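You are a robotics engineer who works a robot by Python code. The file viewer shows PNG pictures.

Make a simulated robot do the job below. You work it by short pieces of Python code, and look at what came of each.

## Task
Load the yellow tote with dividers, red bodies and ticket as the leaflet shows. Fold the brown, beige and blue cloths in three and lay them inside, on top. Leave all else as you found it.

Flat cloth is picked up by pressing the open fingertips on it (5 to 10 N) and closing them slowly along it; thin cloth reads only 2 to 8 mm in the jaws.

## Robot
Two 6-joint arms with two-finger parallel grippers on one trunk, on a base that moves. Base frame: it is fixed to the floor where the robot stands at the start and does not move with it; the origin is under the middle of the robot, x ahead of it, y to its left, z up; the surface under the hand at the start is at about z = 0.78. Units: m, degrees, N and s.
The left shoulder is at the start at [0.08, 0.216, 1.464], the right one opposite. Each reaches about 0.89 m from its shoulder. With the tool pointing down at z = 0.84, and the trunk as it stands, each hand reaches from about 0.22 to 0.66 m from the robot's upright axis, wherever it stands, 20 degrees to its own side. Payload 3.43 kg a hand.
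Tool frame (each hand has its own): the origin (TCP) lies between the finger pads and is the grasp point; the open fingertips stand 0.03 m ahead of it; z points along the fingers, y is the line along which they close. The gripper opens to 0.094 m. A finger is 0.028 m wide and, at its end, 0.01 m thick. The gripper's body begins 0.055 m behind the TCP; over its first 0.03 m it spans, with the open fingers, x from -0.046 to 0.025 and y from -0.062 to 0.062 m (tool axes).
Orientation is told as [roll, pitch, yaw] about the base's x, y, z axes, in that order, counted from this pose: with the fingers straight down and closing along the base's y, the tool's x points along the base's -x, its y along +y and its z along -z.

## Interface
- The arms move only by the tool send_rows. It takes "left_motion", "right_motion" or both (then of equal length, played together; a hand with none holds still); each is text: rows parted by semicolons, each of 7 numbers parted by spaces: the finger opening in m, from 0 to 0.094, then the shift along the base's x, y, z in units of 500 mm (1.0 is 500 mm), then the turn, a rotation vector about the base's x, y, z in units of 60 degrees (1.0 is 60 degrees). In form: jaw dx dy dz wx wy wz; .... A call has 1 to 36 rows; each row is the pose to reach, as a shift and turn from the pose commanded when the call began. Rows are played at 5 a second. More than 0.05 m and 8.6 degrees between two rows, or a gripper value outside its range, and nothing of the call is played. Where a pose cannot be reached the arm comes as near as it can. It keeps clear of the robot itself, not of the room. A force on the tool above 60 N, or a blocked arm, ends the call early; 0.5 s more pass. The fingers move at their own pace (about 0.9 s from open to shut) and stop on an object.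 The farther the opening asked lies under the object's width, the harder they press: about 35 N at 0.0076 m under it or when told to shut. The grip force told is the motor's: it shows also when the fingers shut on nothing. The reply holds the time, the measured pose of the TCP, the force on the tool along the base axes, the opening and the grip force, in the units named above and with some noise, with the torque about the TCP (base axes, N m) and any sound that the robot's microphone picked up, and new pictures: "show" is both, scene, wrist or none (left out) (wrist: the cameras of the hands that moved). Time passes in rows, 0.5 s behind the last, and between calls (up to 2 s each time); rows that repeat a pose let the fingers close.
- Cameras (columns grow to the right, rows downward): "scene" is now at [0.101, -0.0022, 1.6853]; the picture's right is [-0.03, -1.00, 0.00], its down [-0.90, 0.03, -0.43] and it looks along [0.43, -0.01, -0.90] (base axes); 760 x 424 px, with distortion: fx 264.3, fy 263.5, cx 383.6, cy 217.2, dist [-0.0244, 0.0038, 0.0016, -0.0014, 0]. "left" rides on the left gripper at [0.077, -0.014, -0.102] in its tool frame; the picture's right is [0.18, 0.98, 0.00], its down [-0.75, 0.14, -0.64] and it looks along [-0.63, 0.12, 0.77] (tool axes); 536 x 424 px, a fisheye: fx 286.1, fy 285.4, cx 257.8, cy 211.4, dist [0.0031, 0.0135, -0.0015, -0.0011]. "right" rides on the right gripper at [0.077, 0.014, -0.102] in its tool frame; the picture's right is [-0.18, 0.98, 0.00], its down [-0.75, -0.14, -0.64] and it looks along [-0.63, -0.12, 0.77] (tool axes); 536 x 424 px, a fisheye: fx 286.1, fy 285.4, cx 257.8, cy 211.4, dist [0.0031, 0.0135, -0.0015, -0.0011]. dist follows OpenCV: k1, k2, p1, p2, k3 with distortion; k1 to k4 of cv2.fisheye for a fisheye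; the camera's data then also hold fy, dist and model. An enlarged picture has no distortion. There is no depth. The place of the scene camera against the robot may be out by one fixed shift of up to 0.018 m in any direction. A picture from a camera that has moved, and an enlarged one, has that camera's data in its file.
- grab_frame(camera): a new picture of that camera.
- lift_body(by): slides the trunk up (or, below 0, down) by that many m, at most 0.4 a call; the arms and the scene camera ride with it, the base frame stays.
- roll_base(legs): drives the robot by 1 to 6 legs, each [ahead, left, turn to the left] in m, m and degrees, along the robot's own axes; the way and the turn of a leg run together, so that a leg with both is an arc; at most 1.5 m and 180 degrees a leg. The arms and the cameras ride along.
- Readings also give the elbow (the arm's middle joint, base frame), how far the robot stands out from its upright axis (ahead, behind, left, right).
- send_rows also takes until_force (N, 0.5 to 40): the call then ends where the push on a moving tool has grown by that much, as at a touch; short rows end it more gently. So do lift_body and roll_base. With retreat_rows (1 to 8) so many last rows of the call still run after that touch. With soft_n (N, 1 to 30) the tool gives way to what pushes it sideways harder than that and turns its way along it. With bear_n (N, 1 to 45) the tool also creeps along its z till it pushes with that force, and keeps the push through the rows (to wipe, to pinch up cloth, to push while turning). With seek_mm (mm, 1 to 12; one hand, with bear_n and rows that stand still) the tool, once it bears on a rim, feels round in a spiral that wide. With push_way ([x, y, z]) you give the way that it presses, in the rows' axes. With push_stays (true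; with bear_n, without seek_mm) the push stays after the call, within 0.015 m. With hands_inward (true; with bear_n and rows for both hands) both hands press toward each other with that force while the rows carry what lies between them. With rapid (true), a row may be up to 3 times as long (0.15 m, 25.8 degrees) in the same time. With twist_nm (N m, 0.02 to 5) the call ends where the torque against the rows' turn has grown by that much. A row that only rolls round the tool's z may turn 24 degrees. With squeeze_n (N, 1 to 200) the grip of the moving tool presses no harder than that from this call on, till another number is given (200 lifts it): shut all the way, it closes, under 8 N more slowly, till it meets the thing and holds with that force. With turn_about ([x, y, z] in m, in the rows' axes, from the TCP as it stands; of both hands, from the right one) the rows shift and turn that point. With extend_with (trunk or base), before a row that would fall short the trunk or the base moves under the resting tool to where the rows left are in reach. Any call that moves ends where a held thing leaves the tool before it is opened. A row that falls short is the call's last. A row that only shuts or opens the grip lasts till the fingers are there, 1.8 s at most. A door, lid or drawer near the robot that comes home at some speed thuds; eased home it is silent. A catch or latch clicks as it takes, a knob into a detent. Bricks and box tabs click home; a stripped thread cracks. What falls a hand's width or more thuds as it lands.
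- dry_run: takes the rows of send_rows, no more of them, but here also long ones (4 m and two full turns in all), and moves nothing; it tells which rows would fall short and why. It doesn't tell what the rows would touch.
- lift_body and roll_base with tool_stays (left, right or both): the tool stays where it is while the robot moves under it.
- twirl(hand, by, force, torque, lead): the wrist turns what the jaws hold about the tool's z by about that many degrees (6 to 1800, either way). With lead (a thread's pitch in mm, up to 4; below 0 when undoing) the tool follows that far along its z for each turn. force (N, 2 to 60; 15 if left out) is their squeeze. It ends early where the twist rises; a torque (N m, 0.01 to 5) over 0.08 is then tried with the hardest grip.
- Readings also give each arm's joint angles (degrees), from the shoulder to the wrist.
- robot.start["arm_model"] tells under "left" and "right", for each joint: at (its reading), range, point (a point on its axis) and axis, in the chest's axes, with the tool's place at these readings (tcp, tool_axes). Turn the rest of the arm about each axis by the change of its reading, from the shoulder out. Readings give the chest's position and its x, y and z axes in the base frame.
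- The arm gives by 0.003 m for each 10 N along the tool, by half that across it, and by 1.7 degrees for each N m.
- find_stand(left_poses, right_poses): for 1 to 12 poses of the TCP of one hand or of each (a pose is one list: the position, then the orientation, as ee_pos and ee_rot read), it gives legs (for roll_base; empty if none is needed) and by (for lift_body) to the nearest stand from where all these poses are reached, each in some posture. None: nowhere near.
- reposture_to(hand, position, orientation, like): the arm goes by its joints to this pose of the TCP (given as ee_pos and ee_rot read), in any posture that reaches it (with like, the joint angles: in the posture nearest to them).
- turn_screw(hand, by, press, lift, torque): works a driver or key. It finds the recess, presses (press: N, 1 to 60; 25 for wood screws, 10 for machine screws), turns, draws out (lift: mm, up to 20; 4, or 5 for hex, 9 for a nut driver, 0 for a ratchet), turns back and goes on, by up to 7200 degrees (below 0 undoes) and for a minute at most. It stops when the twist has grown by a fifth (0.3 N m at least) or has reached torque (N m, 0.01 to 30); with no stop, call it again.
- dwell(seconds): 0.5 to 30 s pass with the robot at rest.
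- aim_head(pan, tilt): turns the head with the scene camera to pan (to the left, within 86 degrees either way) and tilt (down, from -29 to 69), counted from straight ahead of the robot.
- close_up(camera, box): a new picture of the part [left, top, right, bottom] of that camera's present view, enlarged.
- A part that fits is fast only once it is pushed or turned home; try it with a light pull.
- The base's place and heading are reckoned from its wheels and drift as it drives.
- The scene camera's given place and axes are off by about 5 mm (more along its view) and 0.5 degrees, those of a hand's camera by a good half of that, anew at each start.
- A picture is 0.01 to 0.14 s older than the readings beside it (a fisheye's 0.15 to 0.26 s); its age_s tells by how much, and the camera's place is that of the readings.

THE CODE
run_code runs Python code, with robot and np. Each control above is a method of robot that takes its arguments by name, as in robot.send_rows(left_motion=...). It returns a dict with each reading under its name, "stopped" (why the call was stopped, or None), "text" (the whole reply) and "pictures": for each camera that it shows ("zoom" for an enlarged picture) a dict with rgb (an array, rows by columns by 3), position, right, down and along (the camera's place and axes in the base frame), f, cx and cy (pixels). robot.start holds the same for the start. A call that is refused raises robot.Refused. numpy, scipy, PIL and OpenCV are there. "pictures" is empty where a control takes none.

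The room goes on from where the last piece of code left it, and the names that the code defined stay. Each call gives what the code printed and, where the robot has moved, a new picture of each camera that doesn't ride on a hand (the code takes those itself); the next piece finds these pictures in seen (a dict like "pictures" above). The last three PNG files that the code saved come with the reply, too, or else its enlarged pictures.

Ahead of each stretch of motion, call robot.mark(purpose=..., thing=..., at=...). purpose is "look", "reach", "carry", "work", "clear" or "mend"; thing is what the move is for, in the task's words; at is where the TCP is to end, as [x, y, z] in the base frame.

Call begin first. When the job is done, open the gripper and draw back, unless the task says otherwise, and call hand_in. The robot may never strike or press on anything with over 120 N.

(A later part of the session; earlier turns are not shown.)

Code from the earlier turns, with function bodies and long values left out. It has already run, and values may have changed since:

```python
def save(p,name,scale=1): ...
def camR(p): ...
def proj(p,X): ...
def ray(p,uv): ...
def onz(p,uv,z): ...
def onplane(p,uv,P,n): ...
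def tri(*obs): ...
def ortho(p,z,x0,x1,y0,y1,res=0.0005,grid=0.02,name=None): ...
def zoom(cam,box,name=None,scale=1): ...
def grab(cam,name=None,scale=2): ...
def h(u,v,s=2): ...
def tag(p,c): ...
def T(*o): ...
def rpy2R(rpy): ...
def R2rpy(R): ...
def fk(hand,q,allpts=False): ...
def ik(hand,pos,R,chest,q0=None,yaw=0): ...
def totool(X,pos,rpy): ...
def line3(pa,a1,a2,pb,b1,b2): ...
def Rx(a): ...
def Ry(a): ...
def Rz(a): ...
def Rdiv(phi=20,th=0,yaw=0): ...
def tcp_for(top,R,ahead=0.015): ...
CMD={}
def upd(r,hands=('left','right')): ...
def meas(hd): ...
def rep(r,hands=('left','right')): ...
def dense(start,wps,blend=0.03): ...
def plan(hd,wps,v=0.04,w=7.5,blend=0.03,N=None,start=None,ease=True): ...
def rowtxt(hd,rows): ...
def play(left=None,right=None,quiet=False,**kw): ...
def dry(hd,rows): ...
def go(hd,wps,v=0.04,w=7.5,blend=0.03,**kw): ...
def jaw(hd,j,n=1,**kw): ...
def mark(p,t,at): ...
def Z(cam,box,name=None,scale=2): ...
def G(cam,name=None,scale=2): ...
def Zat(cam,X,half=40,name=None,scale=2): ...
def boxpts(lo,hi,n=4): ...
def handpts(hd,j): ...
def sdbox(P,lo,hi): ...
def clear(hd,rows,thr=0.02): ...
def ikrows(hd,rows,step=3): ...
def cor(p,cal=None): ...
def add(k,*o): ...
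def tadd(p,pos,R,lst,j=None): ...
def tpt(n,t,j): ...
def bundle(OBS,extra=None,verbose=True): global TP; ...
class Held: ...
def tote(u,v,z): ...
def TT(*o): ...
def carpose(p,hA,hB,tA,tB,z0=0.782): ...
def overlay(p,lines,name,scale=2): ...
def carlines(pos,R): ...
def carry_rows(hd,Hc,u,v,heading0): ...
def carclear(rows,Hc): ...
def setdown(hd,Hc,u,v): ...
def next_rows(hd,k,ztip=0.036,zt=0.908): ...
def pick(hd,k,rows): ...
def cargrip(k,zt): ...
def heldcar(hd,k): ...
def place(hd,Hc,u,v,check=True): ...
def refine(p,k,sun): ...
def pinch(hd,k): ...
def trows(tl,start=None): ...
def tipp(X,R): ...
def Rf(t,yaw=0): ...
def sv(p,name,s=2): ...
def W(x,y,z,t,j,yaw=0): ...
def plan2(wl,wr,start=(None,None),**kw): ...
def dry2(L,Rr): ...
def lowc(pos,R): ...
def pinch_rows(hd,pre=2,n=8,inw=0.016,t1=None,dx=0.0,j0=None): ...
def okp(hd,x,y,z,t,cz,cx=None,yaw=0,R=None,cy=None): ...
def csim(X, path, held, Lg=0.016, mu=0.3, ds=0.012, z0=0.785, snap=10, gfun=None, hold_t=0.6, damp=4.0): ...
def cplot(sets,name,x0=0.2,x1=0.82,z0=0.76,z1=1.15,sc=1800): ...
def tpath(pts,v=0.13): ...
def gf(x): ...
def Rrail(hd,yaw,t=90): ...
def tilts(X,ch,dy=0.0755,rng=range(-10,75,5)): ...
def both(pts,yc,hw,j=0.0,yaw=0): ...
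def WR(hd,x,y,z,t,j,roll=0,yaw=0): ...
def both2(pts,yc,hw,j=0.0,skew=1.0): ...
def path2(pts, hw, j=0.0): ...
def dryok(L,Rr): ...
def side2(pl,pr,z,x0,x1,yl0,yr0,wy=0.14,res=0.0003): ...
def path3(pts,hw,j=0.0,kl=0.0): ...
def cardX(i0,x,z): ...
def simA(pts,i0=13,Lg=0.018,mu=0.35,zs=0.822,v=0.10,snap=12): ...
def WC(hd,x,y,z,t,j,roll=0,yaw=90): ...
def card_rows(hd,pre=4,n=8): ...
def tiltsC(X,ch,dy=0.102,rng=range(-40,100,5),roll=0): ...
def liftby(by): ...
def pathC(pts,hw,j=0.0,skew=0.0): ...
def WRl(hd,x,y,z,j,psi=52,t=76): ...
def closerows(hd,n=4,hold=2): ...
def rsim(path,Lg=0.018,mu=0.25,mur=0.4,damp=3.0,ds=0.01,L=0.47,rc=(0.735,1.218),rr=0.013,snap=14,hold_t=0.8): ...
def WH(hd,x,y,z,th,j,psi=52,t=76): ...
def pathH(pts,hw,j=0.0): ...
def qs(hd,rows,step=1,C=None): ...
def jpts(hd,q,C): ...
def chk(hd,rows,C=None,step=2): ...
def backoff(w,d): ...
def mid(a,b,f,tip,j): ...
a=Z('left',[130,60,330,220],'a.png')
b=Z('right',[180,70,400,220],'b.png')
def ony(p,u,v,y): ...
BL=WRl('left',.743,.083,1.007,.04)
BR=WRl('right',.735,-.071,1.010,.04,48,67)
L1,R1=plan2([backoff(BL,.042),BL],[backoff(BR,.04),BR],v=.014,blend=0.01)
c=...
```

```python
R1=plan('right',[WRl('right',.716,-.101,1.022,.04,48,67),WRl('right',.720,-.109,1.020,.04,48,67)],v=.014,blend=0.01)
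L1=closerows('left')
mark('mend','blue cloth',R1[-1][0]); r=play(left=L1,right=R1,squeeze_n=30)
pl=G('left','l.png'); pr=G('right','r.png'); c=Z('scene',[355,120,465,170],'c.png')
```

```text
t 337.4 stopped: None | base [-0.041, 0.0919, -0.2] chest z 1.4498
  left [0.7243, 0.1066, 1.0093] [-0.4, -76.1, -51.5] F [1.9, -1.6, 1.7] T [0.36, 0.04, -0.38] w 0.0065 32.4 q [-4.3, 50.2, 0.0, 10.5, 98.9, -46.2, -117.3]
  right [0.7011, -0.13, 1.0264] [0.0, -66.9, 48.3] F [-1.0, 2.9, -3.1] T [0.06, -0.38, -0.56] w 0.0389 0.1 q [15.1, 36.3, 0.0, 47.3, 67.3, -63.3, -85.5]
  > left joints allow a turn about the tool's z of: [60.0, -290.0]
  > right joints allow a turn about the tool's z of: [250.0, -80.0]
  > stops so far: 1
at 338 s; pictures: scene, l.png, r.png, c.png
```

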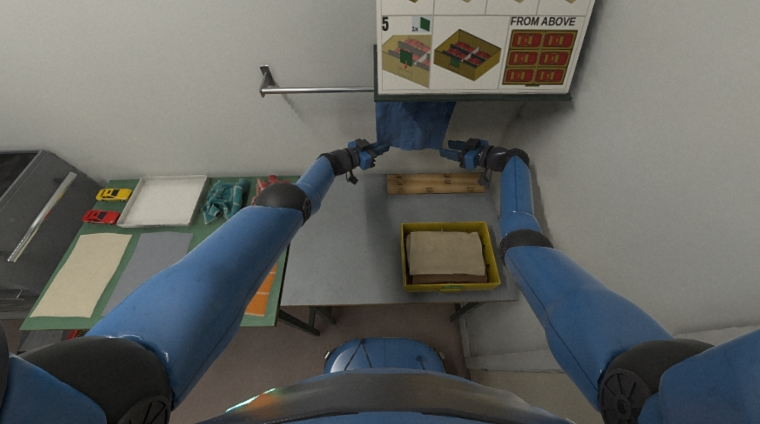

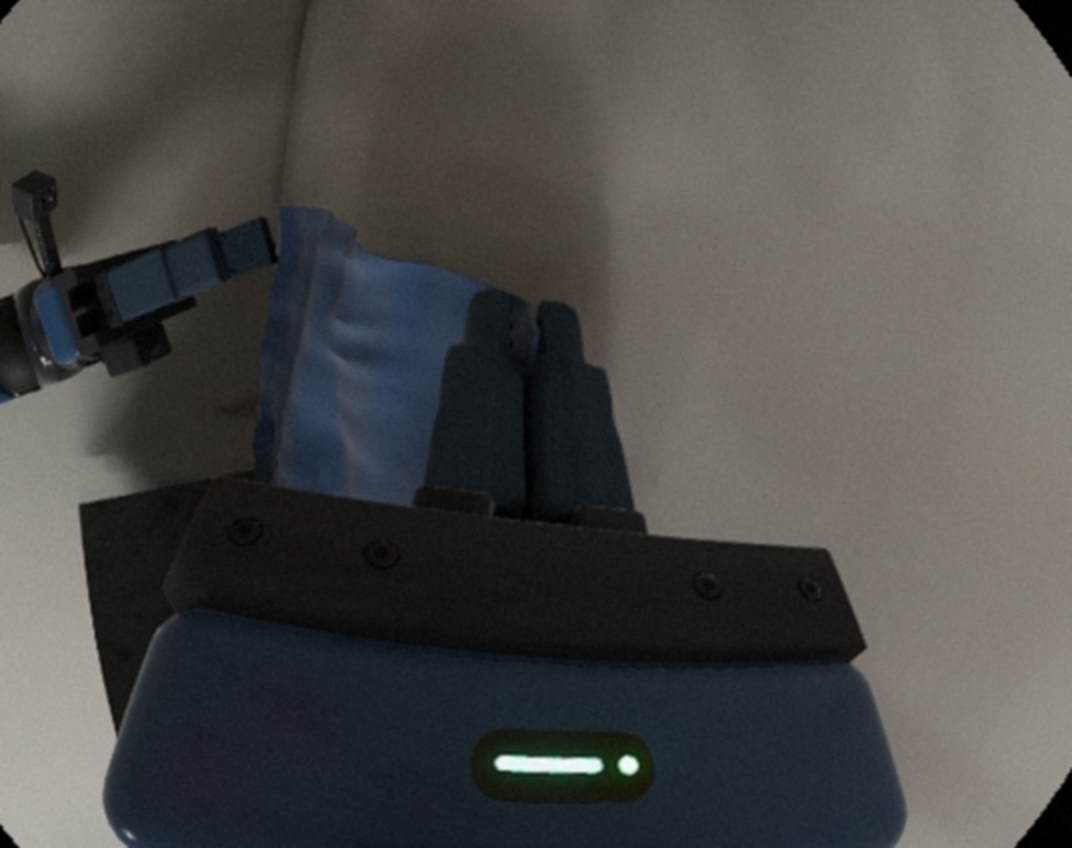

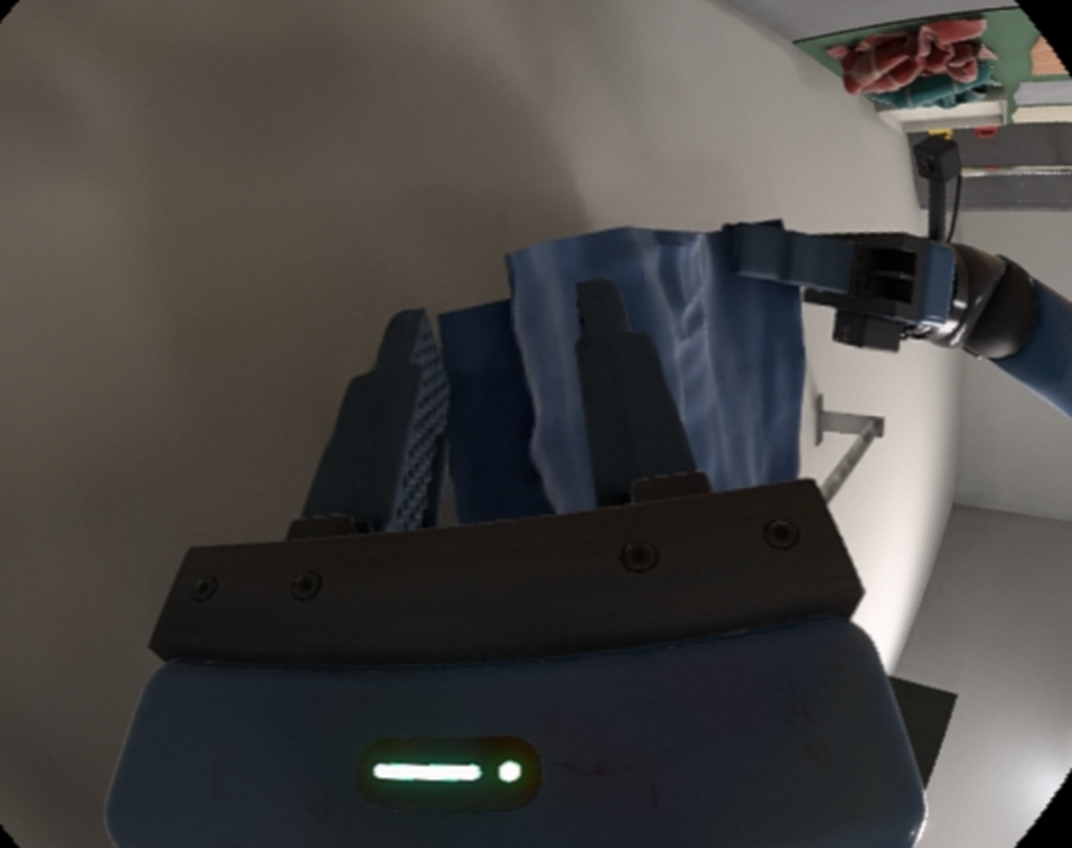

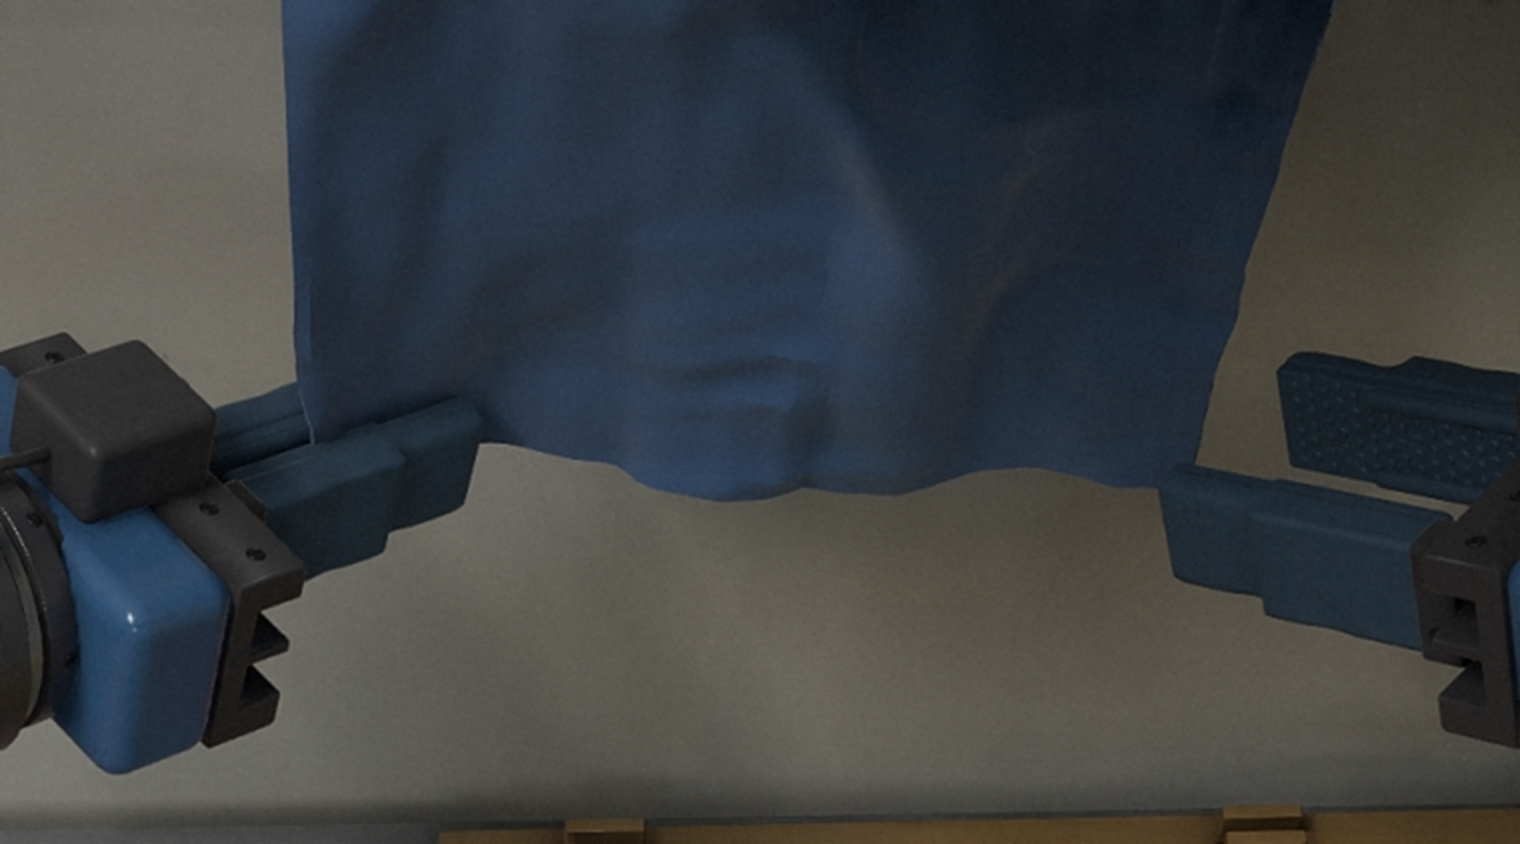

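```python
pl=G('left');pr=G('right')
a=Z('left',[100,70,200,170],'a.png'); b=Z('right',[190,100,320,270],'b.png'); c=Z('scene',[410,125,465,165],'c.png')
```

```text
at 339 s; pictures: a.png, b.png, c.png
```

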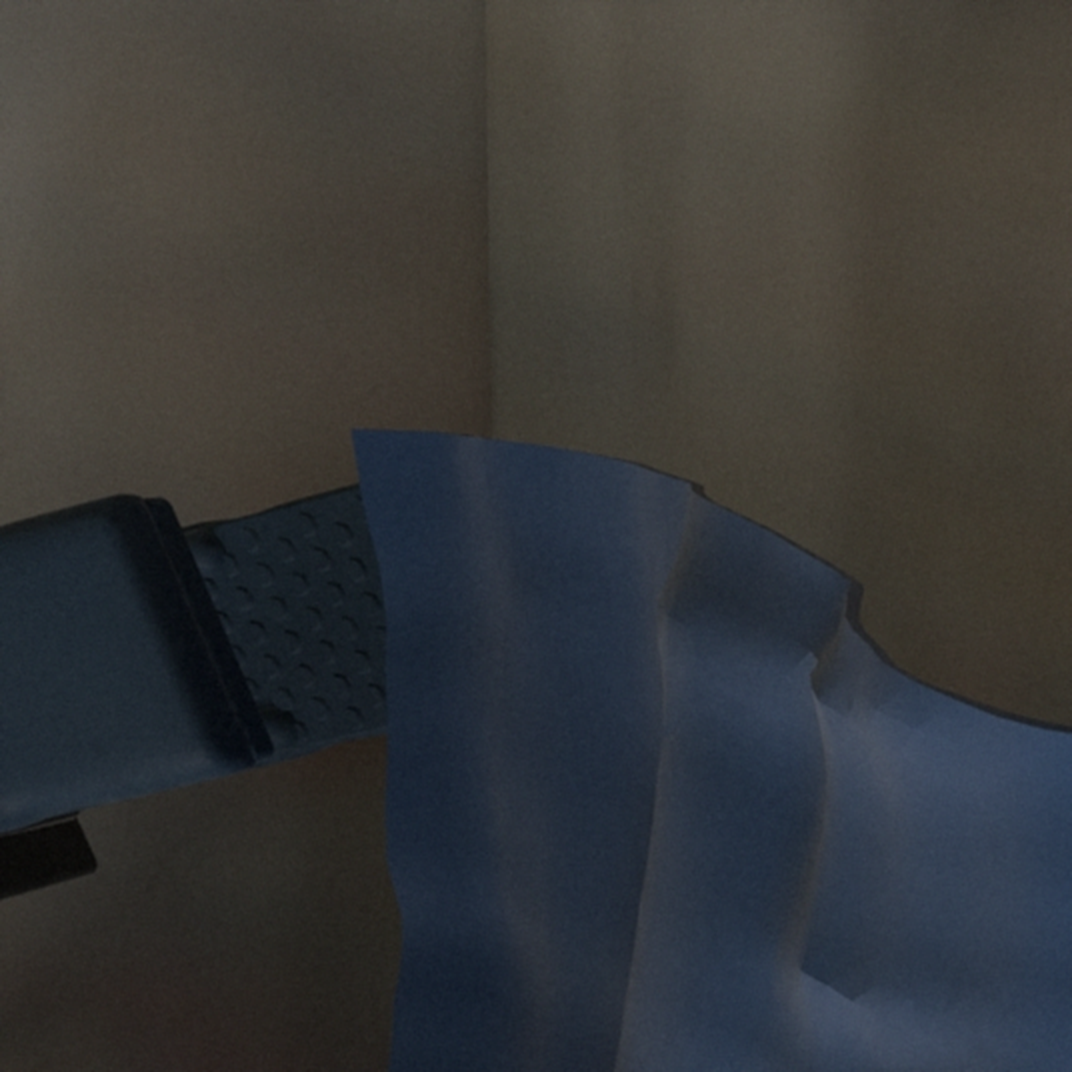

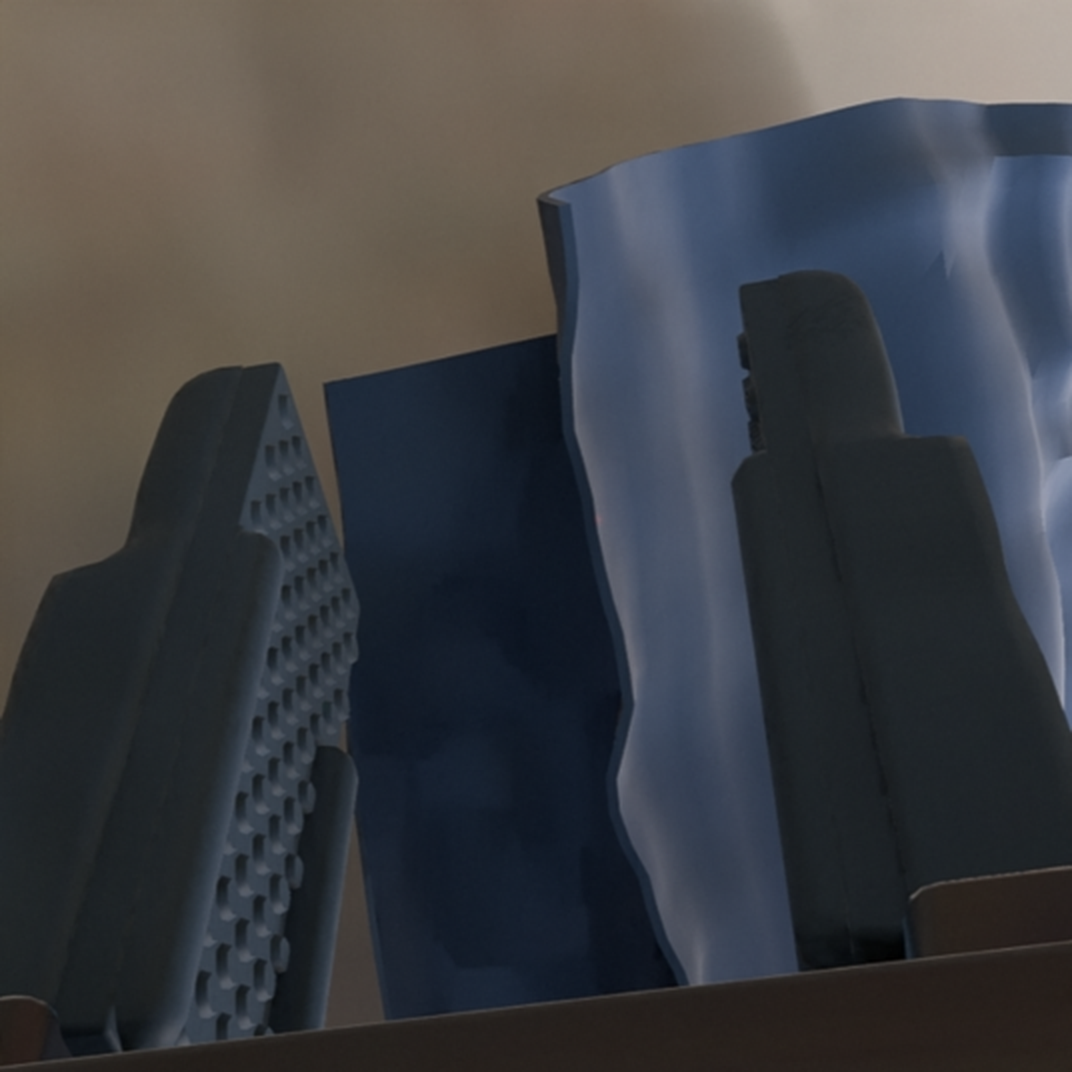

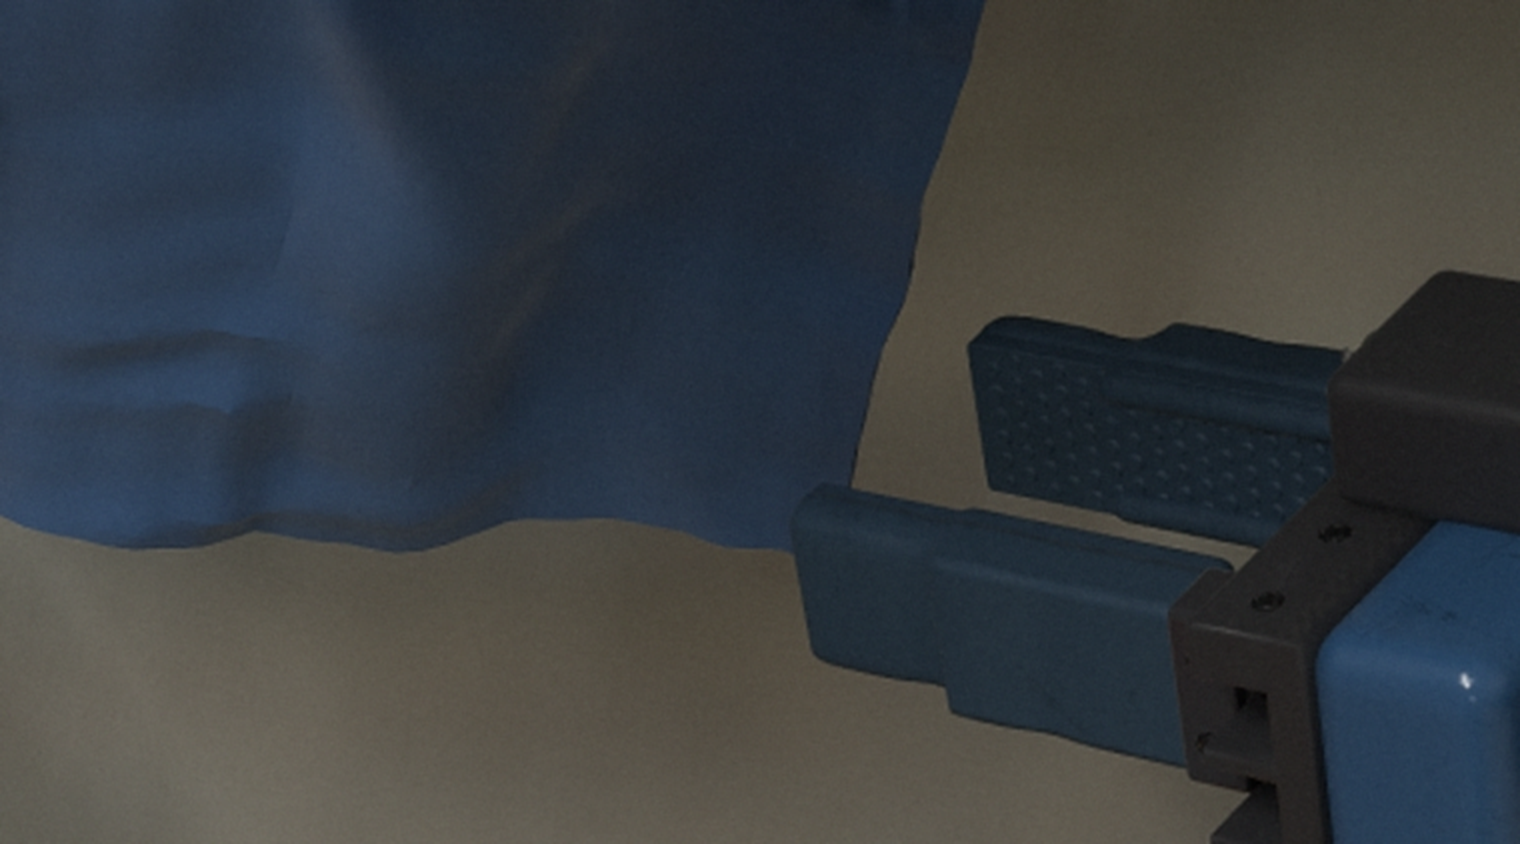

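```python
print(TT((a,352,430),(b,562,203)))
def edge_tri(p1,pts1,p2,pts2):
    P2=np.array(pts2,float);t=np.linspace(0,len(P2)-1,120);Q=np.c_[np.interp(t,range(len(P2)),P2[:,0]),np.interp(t,range(len(P2)),P2[:,1])]
    for u,v in pts1:
        best=min((TT((p1,u,v),(p2,*q)) for q in Q),key=lambda r:(sum(r[1])));print((u,v),best)
eb=[(562,203),(574,300),(570,420),(596,540),(628,700),(612,790),(680,980)]
edge_tri(c,[(852,485),(865,420),(885,345),(915,260)],b,eb)
edge_tri(a,[(380,580),(388,720),(402,915)],b,eb)
for y in (-0.10,-0.108,-0.116): print('BR',ony(b,324,383,y))
p,R=meas('right');tip=p+R[:,2]*.03;print(tip,tip+R[:,1]*np.sign(R[0,1])*.0195)
```

```text
(array([ 0.719 , -0.1013,  0.9936]), [0.0005, 0.0005])
(852, 485) (array([ 0.7216, -0.1018,  1.0124]), [0.0, 0.0])
(865, 420) (array([ 0.7216, -0.1012,  1.0269]), [0.0001, 0.0001])
(885, 345) (array([ 0.7214, -0.1011,  1.0431]), [0.0, 0.0])
(915, 260) (array([ 0.7221, -0.1025,  1.0599]), [0.0001, 0.0001])
(380, 580) (array([ 0.7213, -0.1011,  1.0091]), [0.0, 0.0])
(388, 720) (array([ 0.7218, -0.1012,  1.025 ]), [0.0001, 0.0001])
(402, 915) (array([ 0.7229, -0.1024,  1.0492]), [0.0001, 0.0001])
BR [ 0.7625 -0.1     1.0091]
BR [ 0.7513 -0.108   1.0079]
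BR [ 0.7402 -0.116   1.0068]
[ 0.7195 -0.1094  1.0146] [ 0.734  -0.1224  1.0146]
at 339 s; pictures: none, as the robot has not moved
```

```python
R1=plan('right',[WRl('right',.7215,-.100,1.016,.05,48,67),WRl('right',.7225,-.081,1.012,.05,48,67),WRl('right',.731,-.068,1.010,.05,48,67)],v=.010,blend=0.006)
mark('reach','blue cloth',R1[-1][0]); r=play(right=R1)
pl=G('left','l.png'); pr=G('right','r.png'); c=Z('scene',[355,120,465,170],'c.png')
```

```text
t 340.5 stopped: None | base [-0.041, 0.0919, -0.2] chest z 1.4498
  right [0.7122, -0.0891, 1.0163] [0.0, -66.8, 48.3] F [-0.3, 0.6, -3.3] T [0.39, -0.29, -0.23] w 0.0499 0.0 q [10.7, 37.4, 0.0, 43.3, 68.4, -58.2, -86.6]
  > right joints allow a turn about the tool's z of: [260.0, -80.0]
  > stops so far: 1
at 340 s; pictures: scene, l.png, r.png, c.png
```

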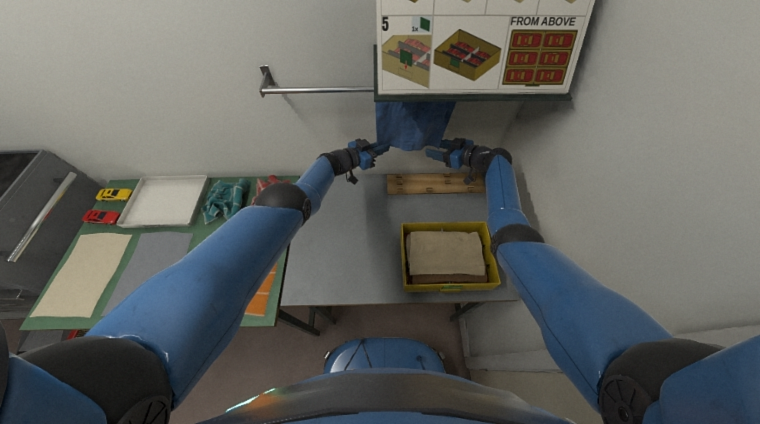

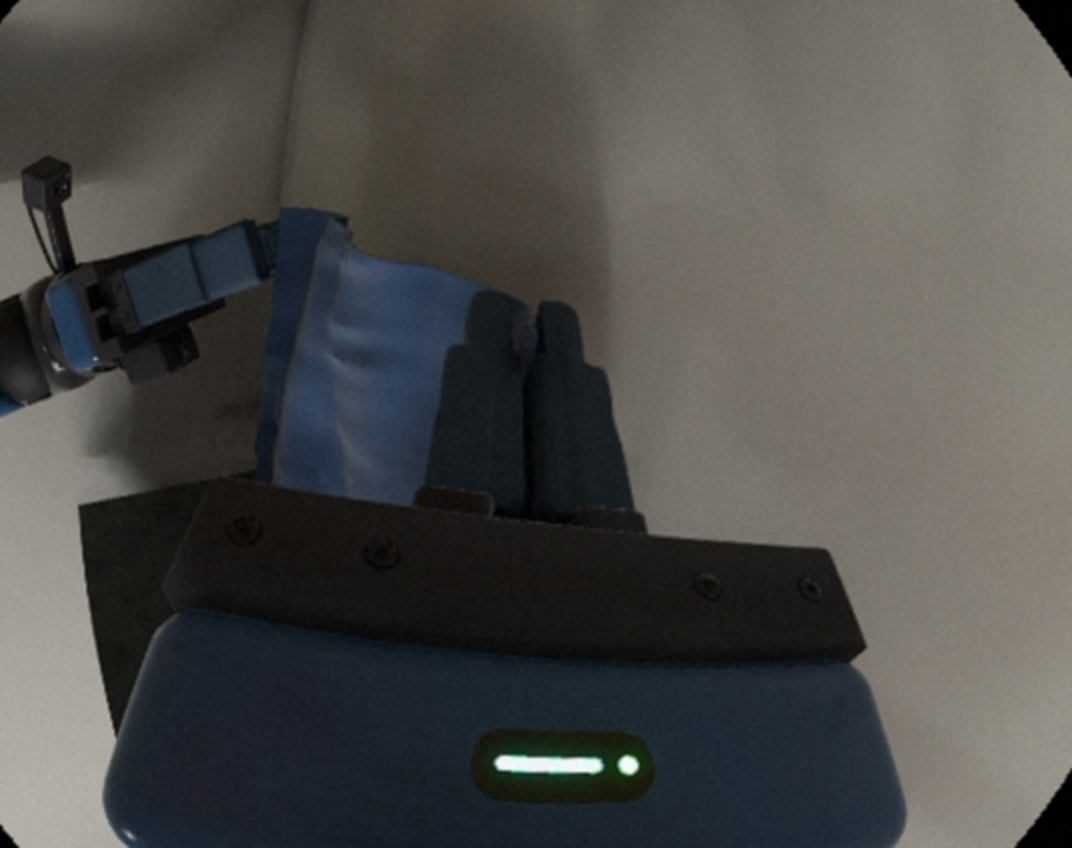

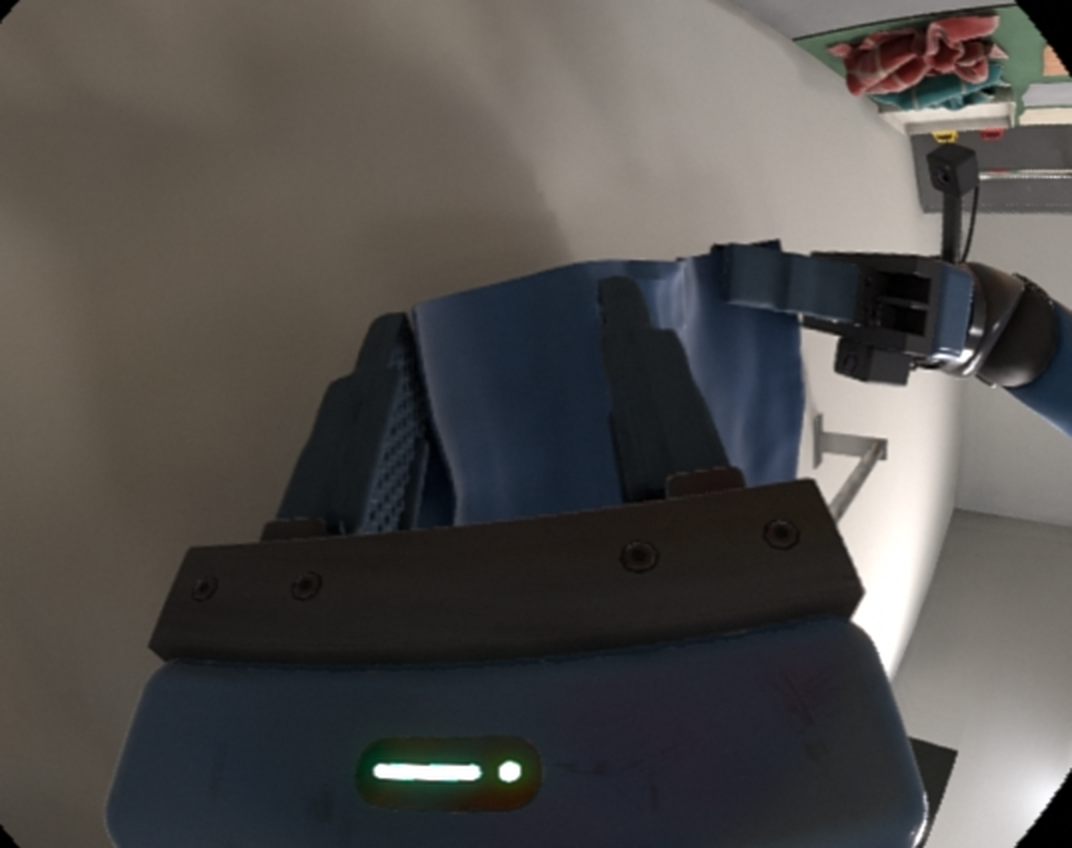

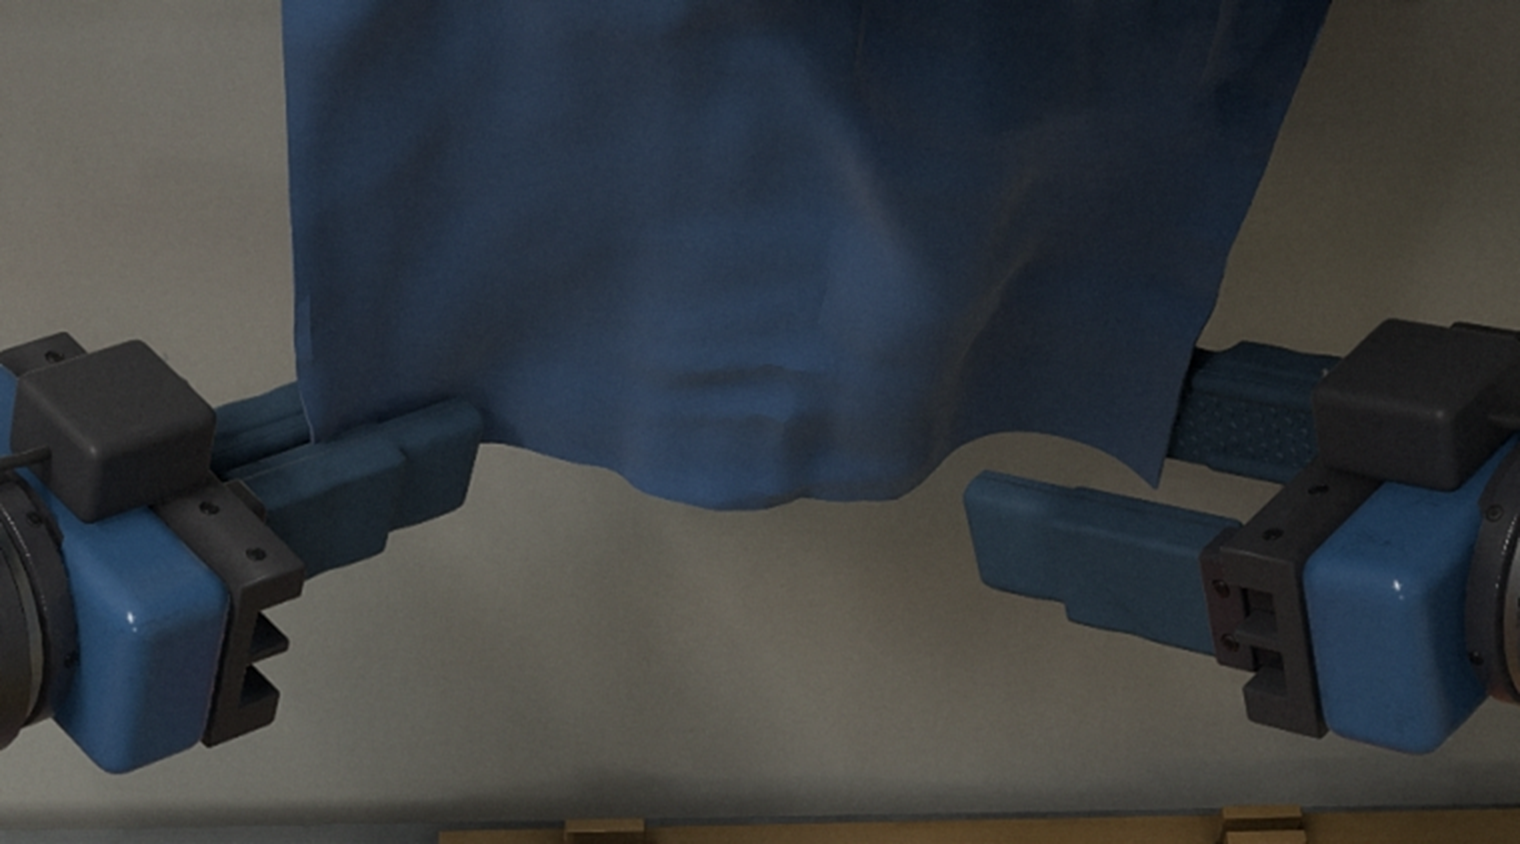

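```python
r=play(right=closerows('right',5,2),squeeze_n=30)
pl=G('left','l.png'); pr=G('right','r.png'); c=Z('scene',[355,120,465,170],'c.png')
```

```text
t 343.2 stopped: None | base [-0.041, 0.0919, -0.2] chest z 1.4499
  right [0.7119, -0.0894, 1.0162] [-0.5, -67.0, 48.7] F [-0.5, 2.3, -3.9] T [0.33, -0.4, -0.52] w 0.0061 33.4 q [10.8, 37.3, 0.0, 43.4, 68.6, -58.2, -86.9]
  > right joints allow a turn about the tool's z of: [260.0, -80.0]
  > stops so far: 1
at 344 s; pictures: scene, l.png, r.png, c.png
```

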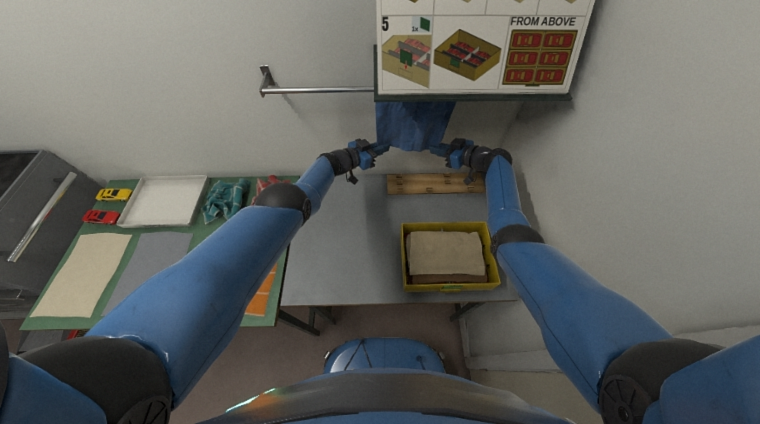

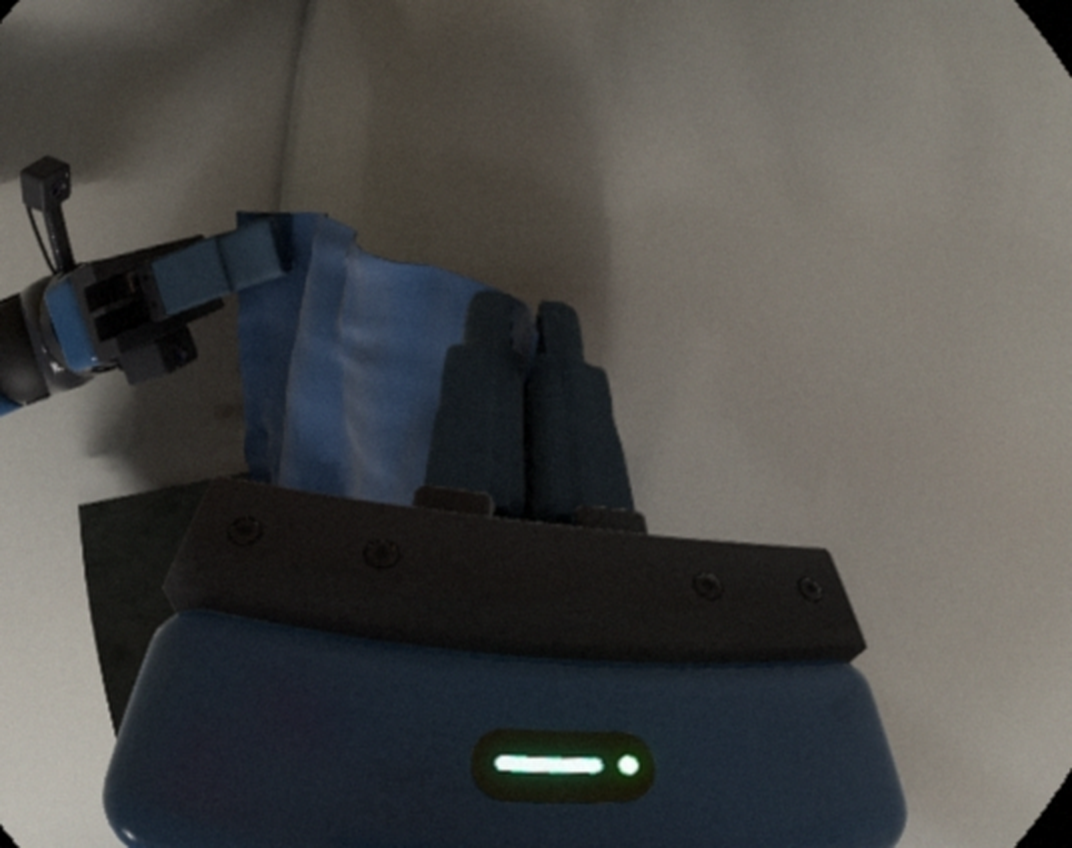

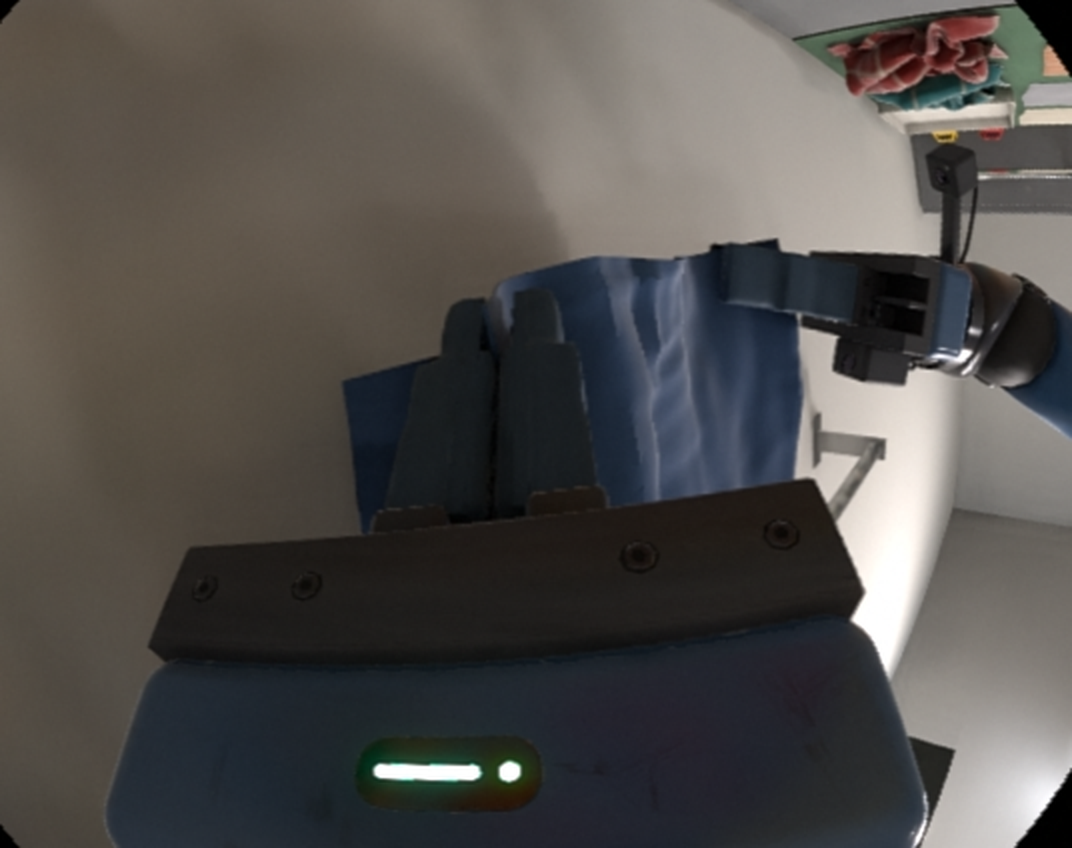

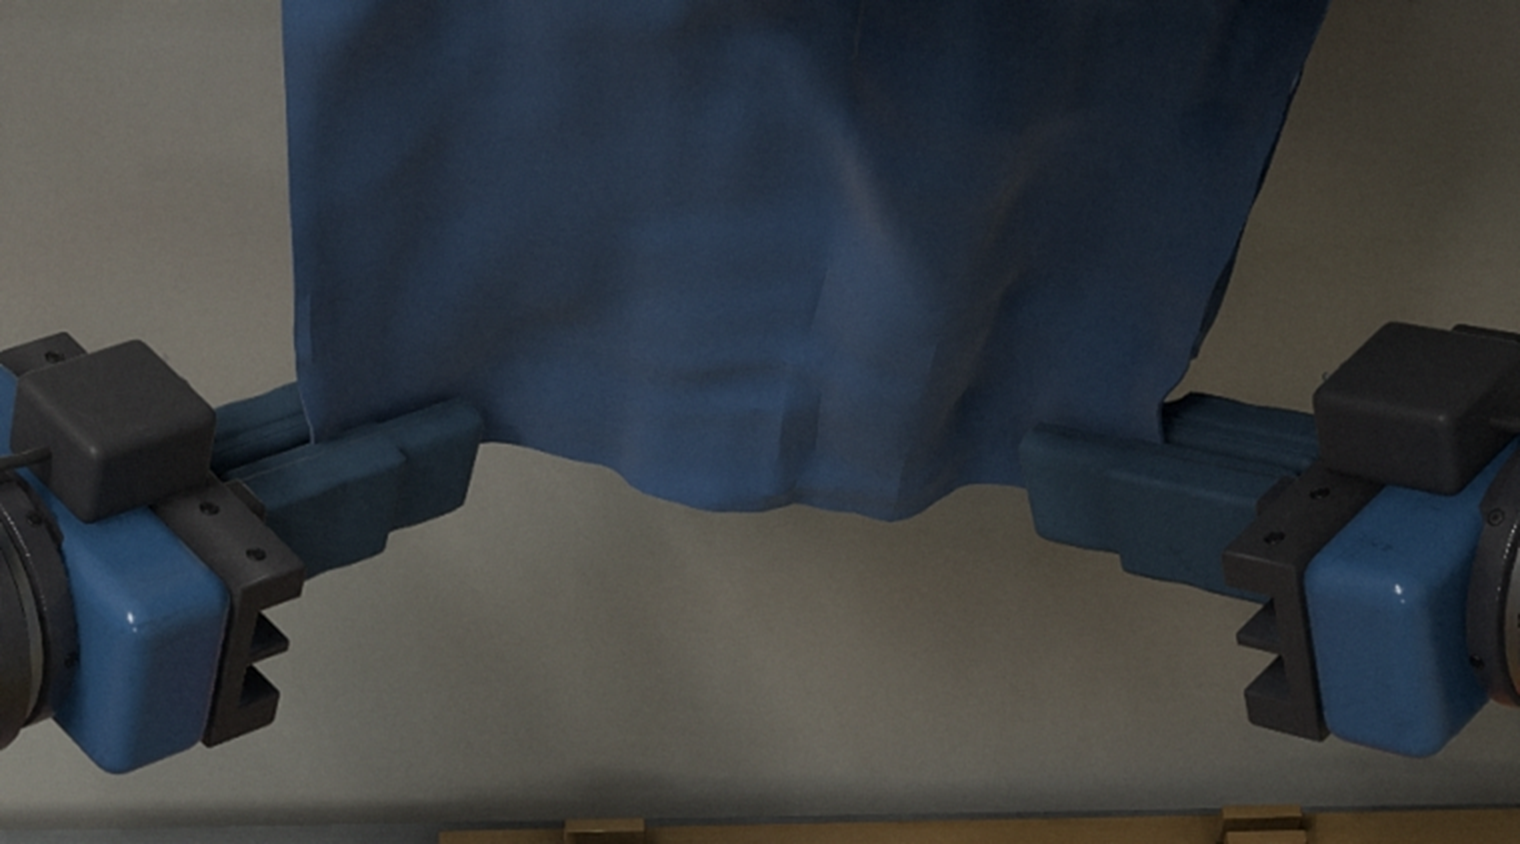

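```python
ps=G('scene')
c=Z('scene',[350,30,430,110],'c.png'); a=Z('left',[20,220,140,340],'a.png')
```

```text
at 344 s; pictures: c.png, a.png
```

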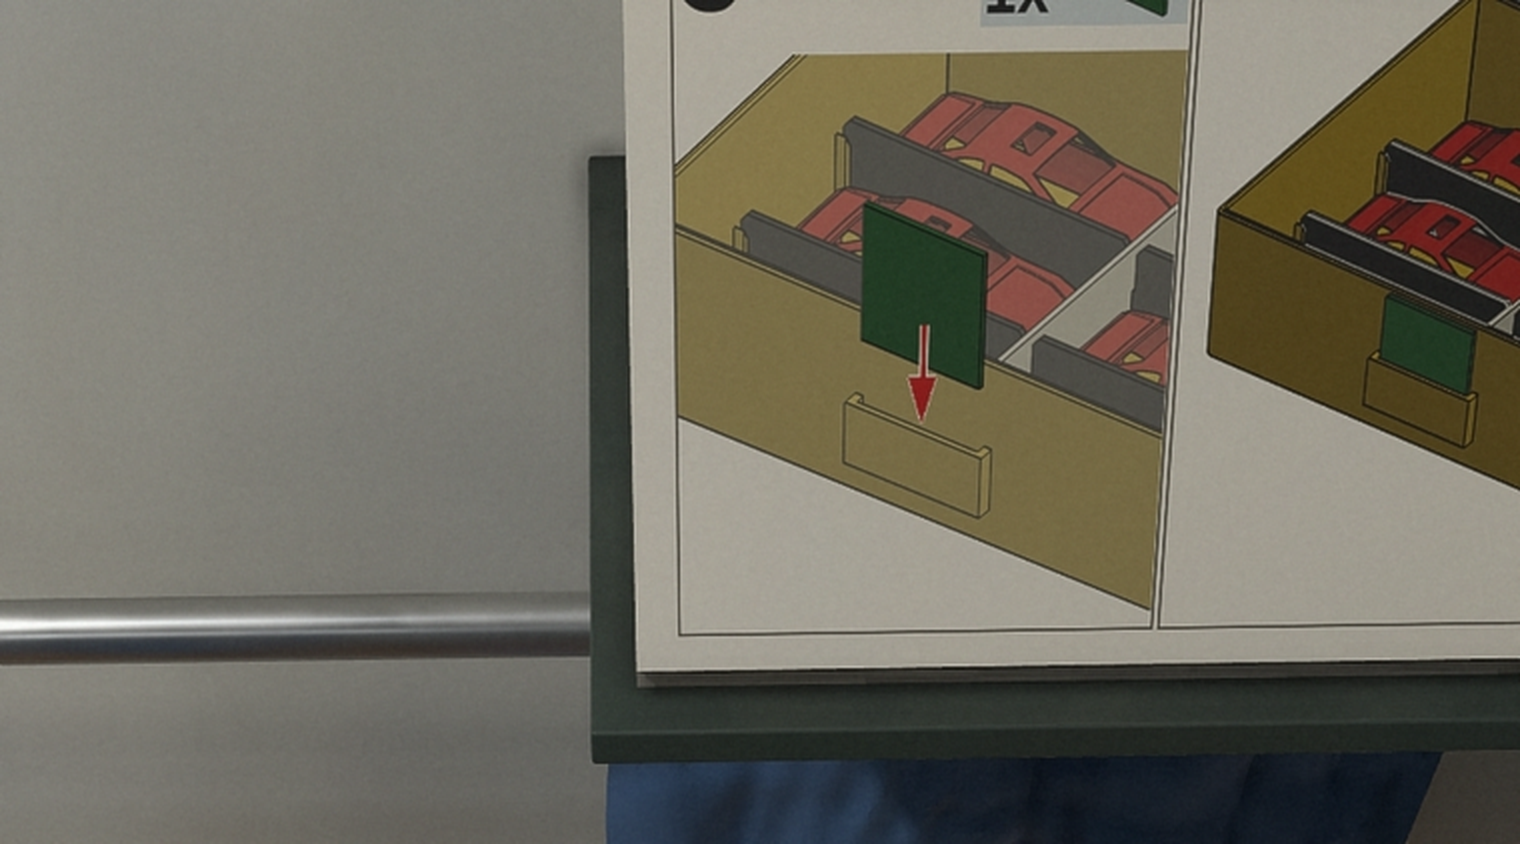

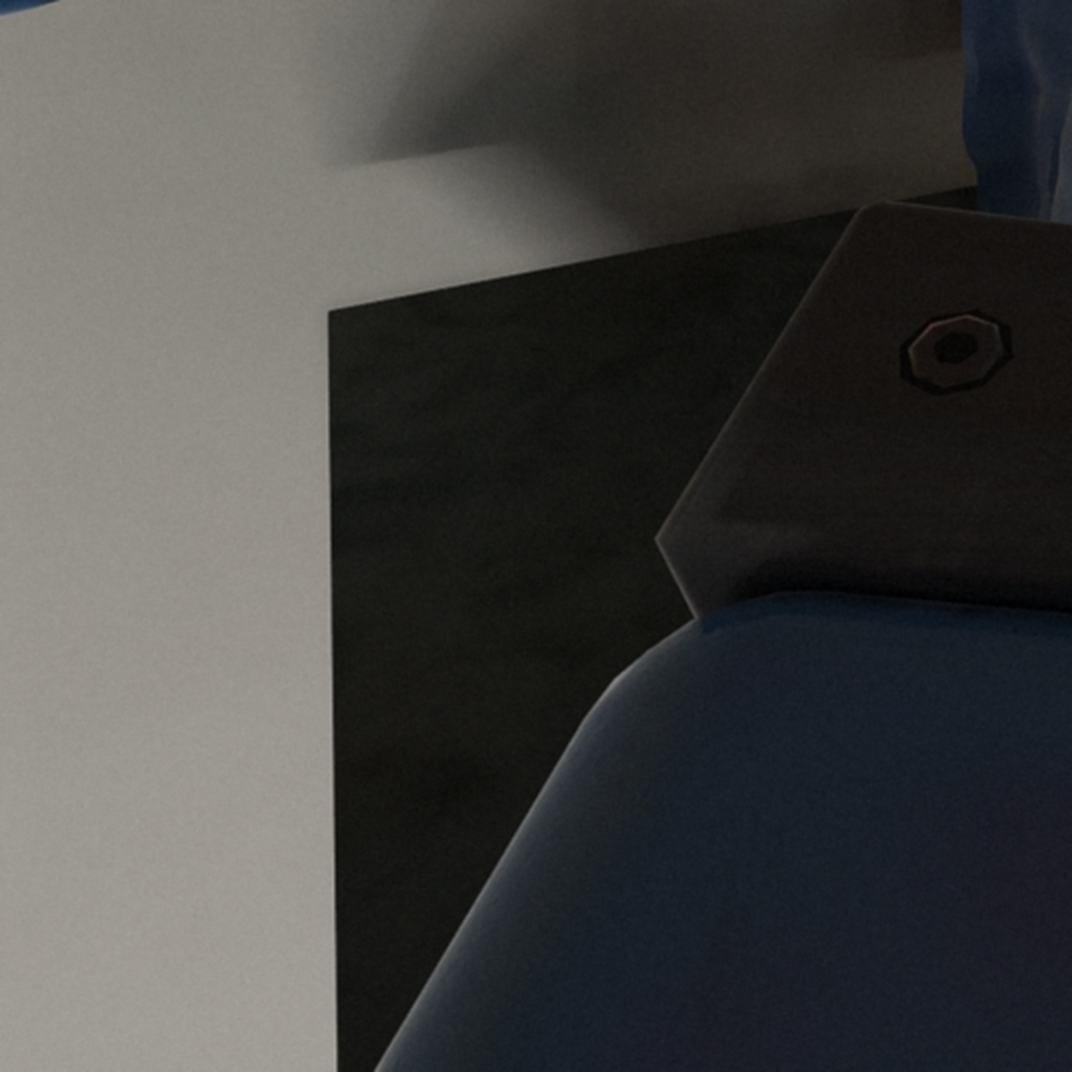

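```python
print('front right bottom',TT((a,328,311),(ps,1141,201)))
X=TT((a,328,311),(ps,1141,201))[0]
print('front left bottom',onz(cor(c),h(593,763),X[2]).round(3))
print('back left top',onz(cor(c),h(589,157),X[2]+0.012).round(3))
for hd in CMD: p,R=meas(hd);print(hd,p+R[:,2]*.03)
```

```text
front right bottom (array([ 0.5927, -0.3227,  1.2929]), [0.0007, 0.0007])
front left bottom [0.583 0.115 1.293]
back left top [0.799 0.12  1.305]
left [0.7423 0.0837 1.0024]
right [ 0.7303 -0.0688  1.0045]
at 344 s; pictures: none, as the robot has not moved
```

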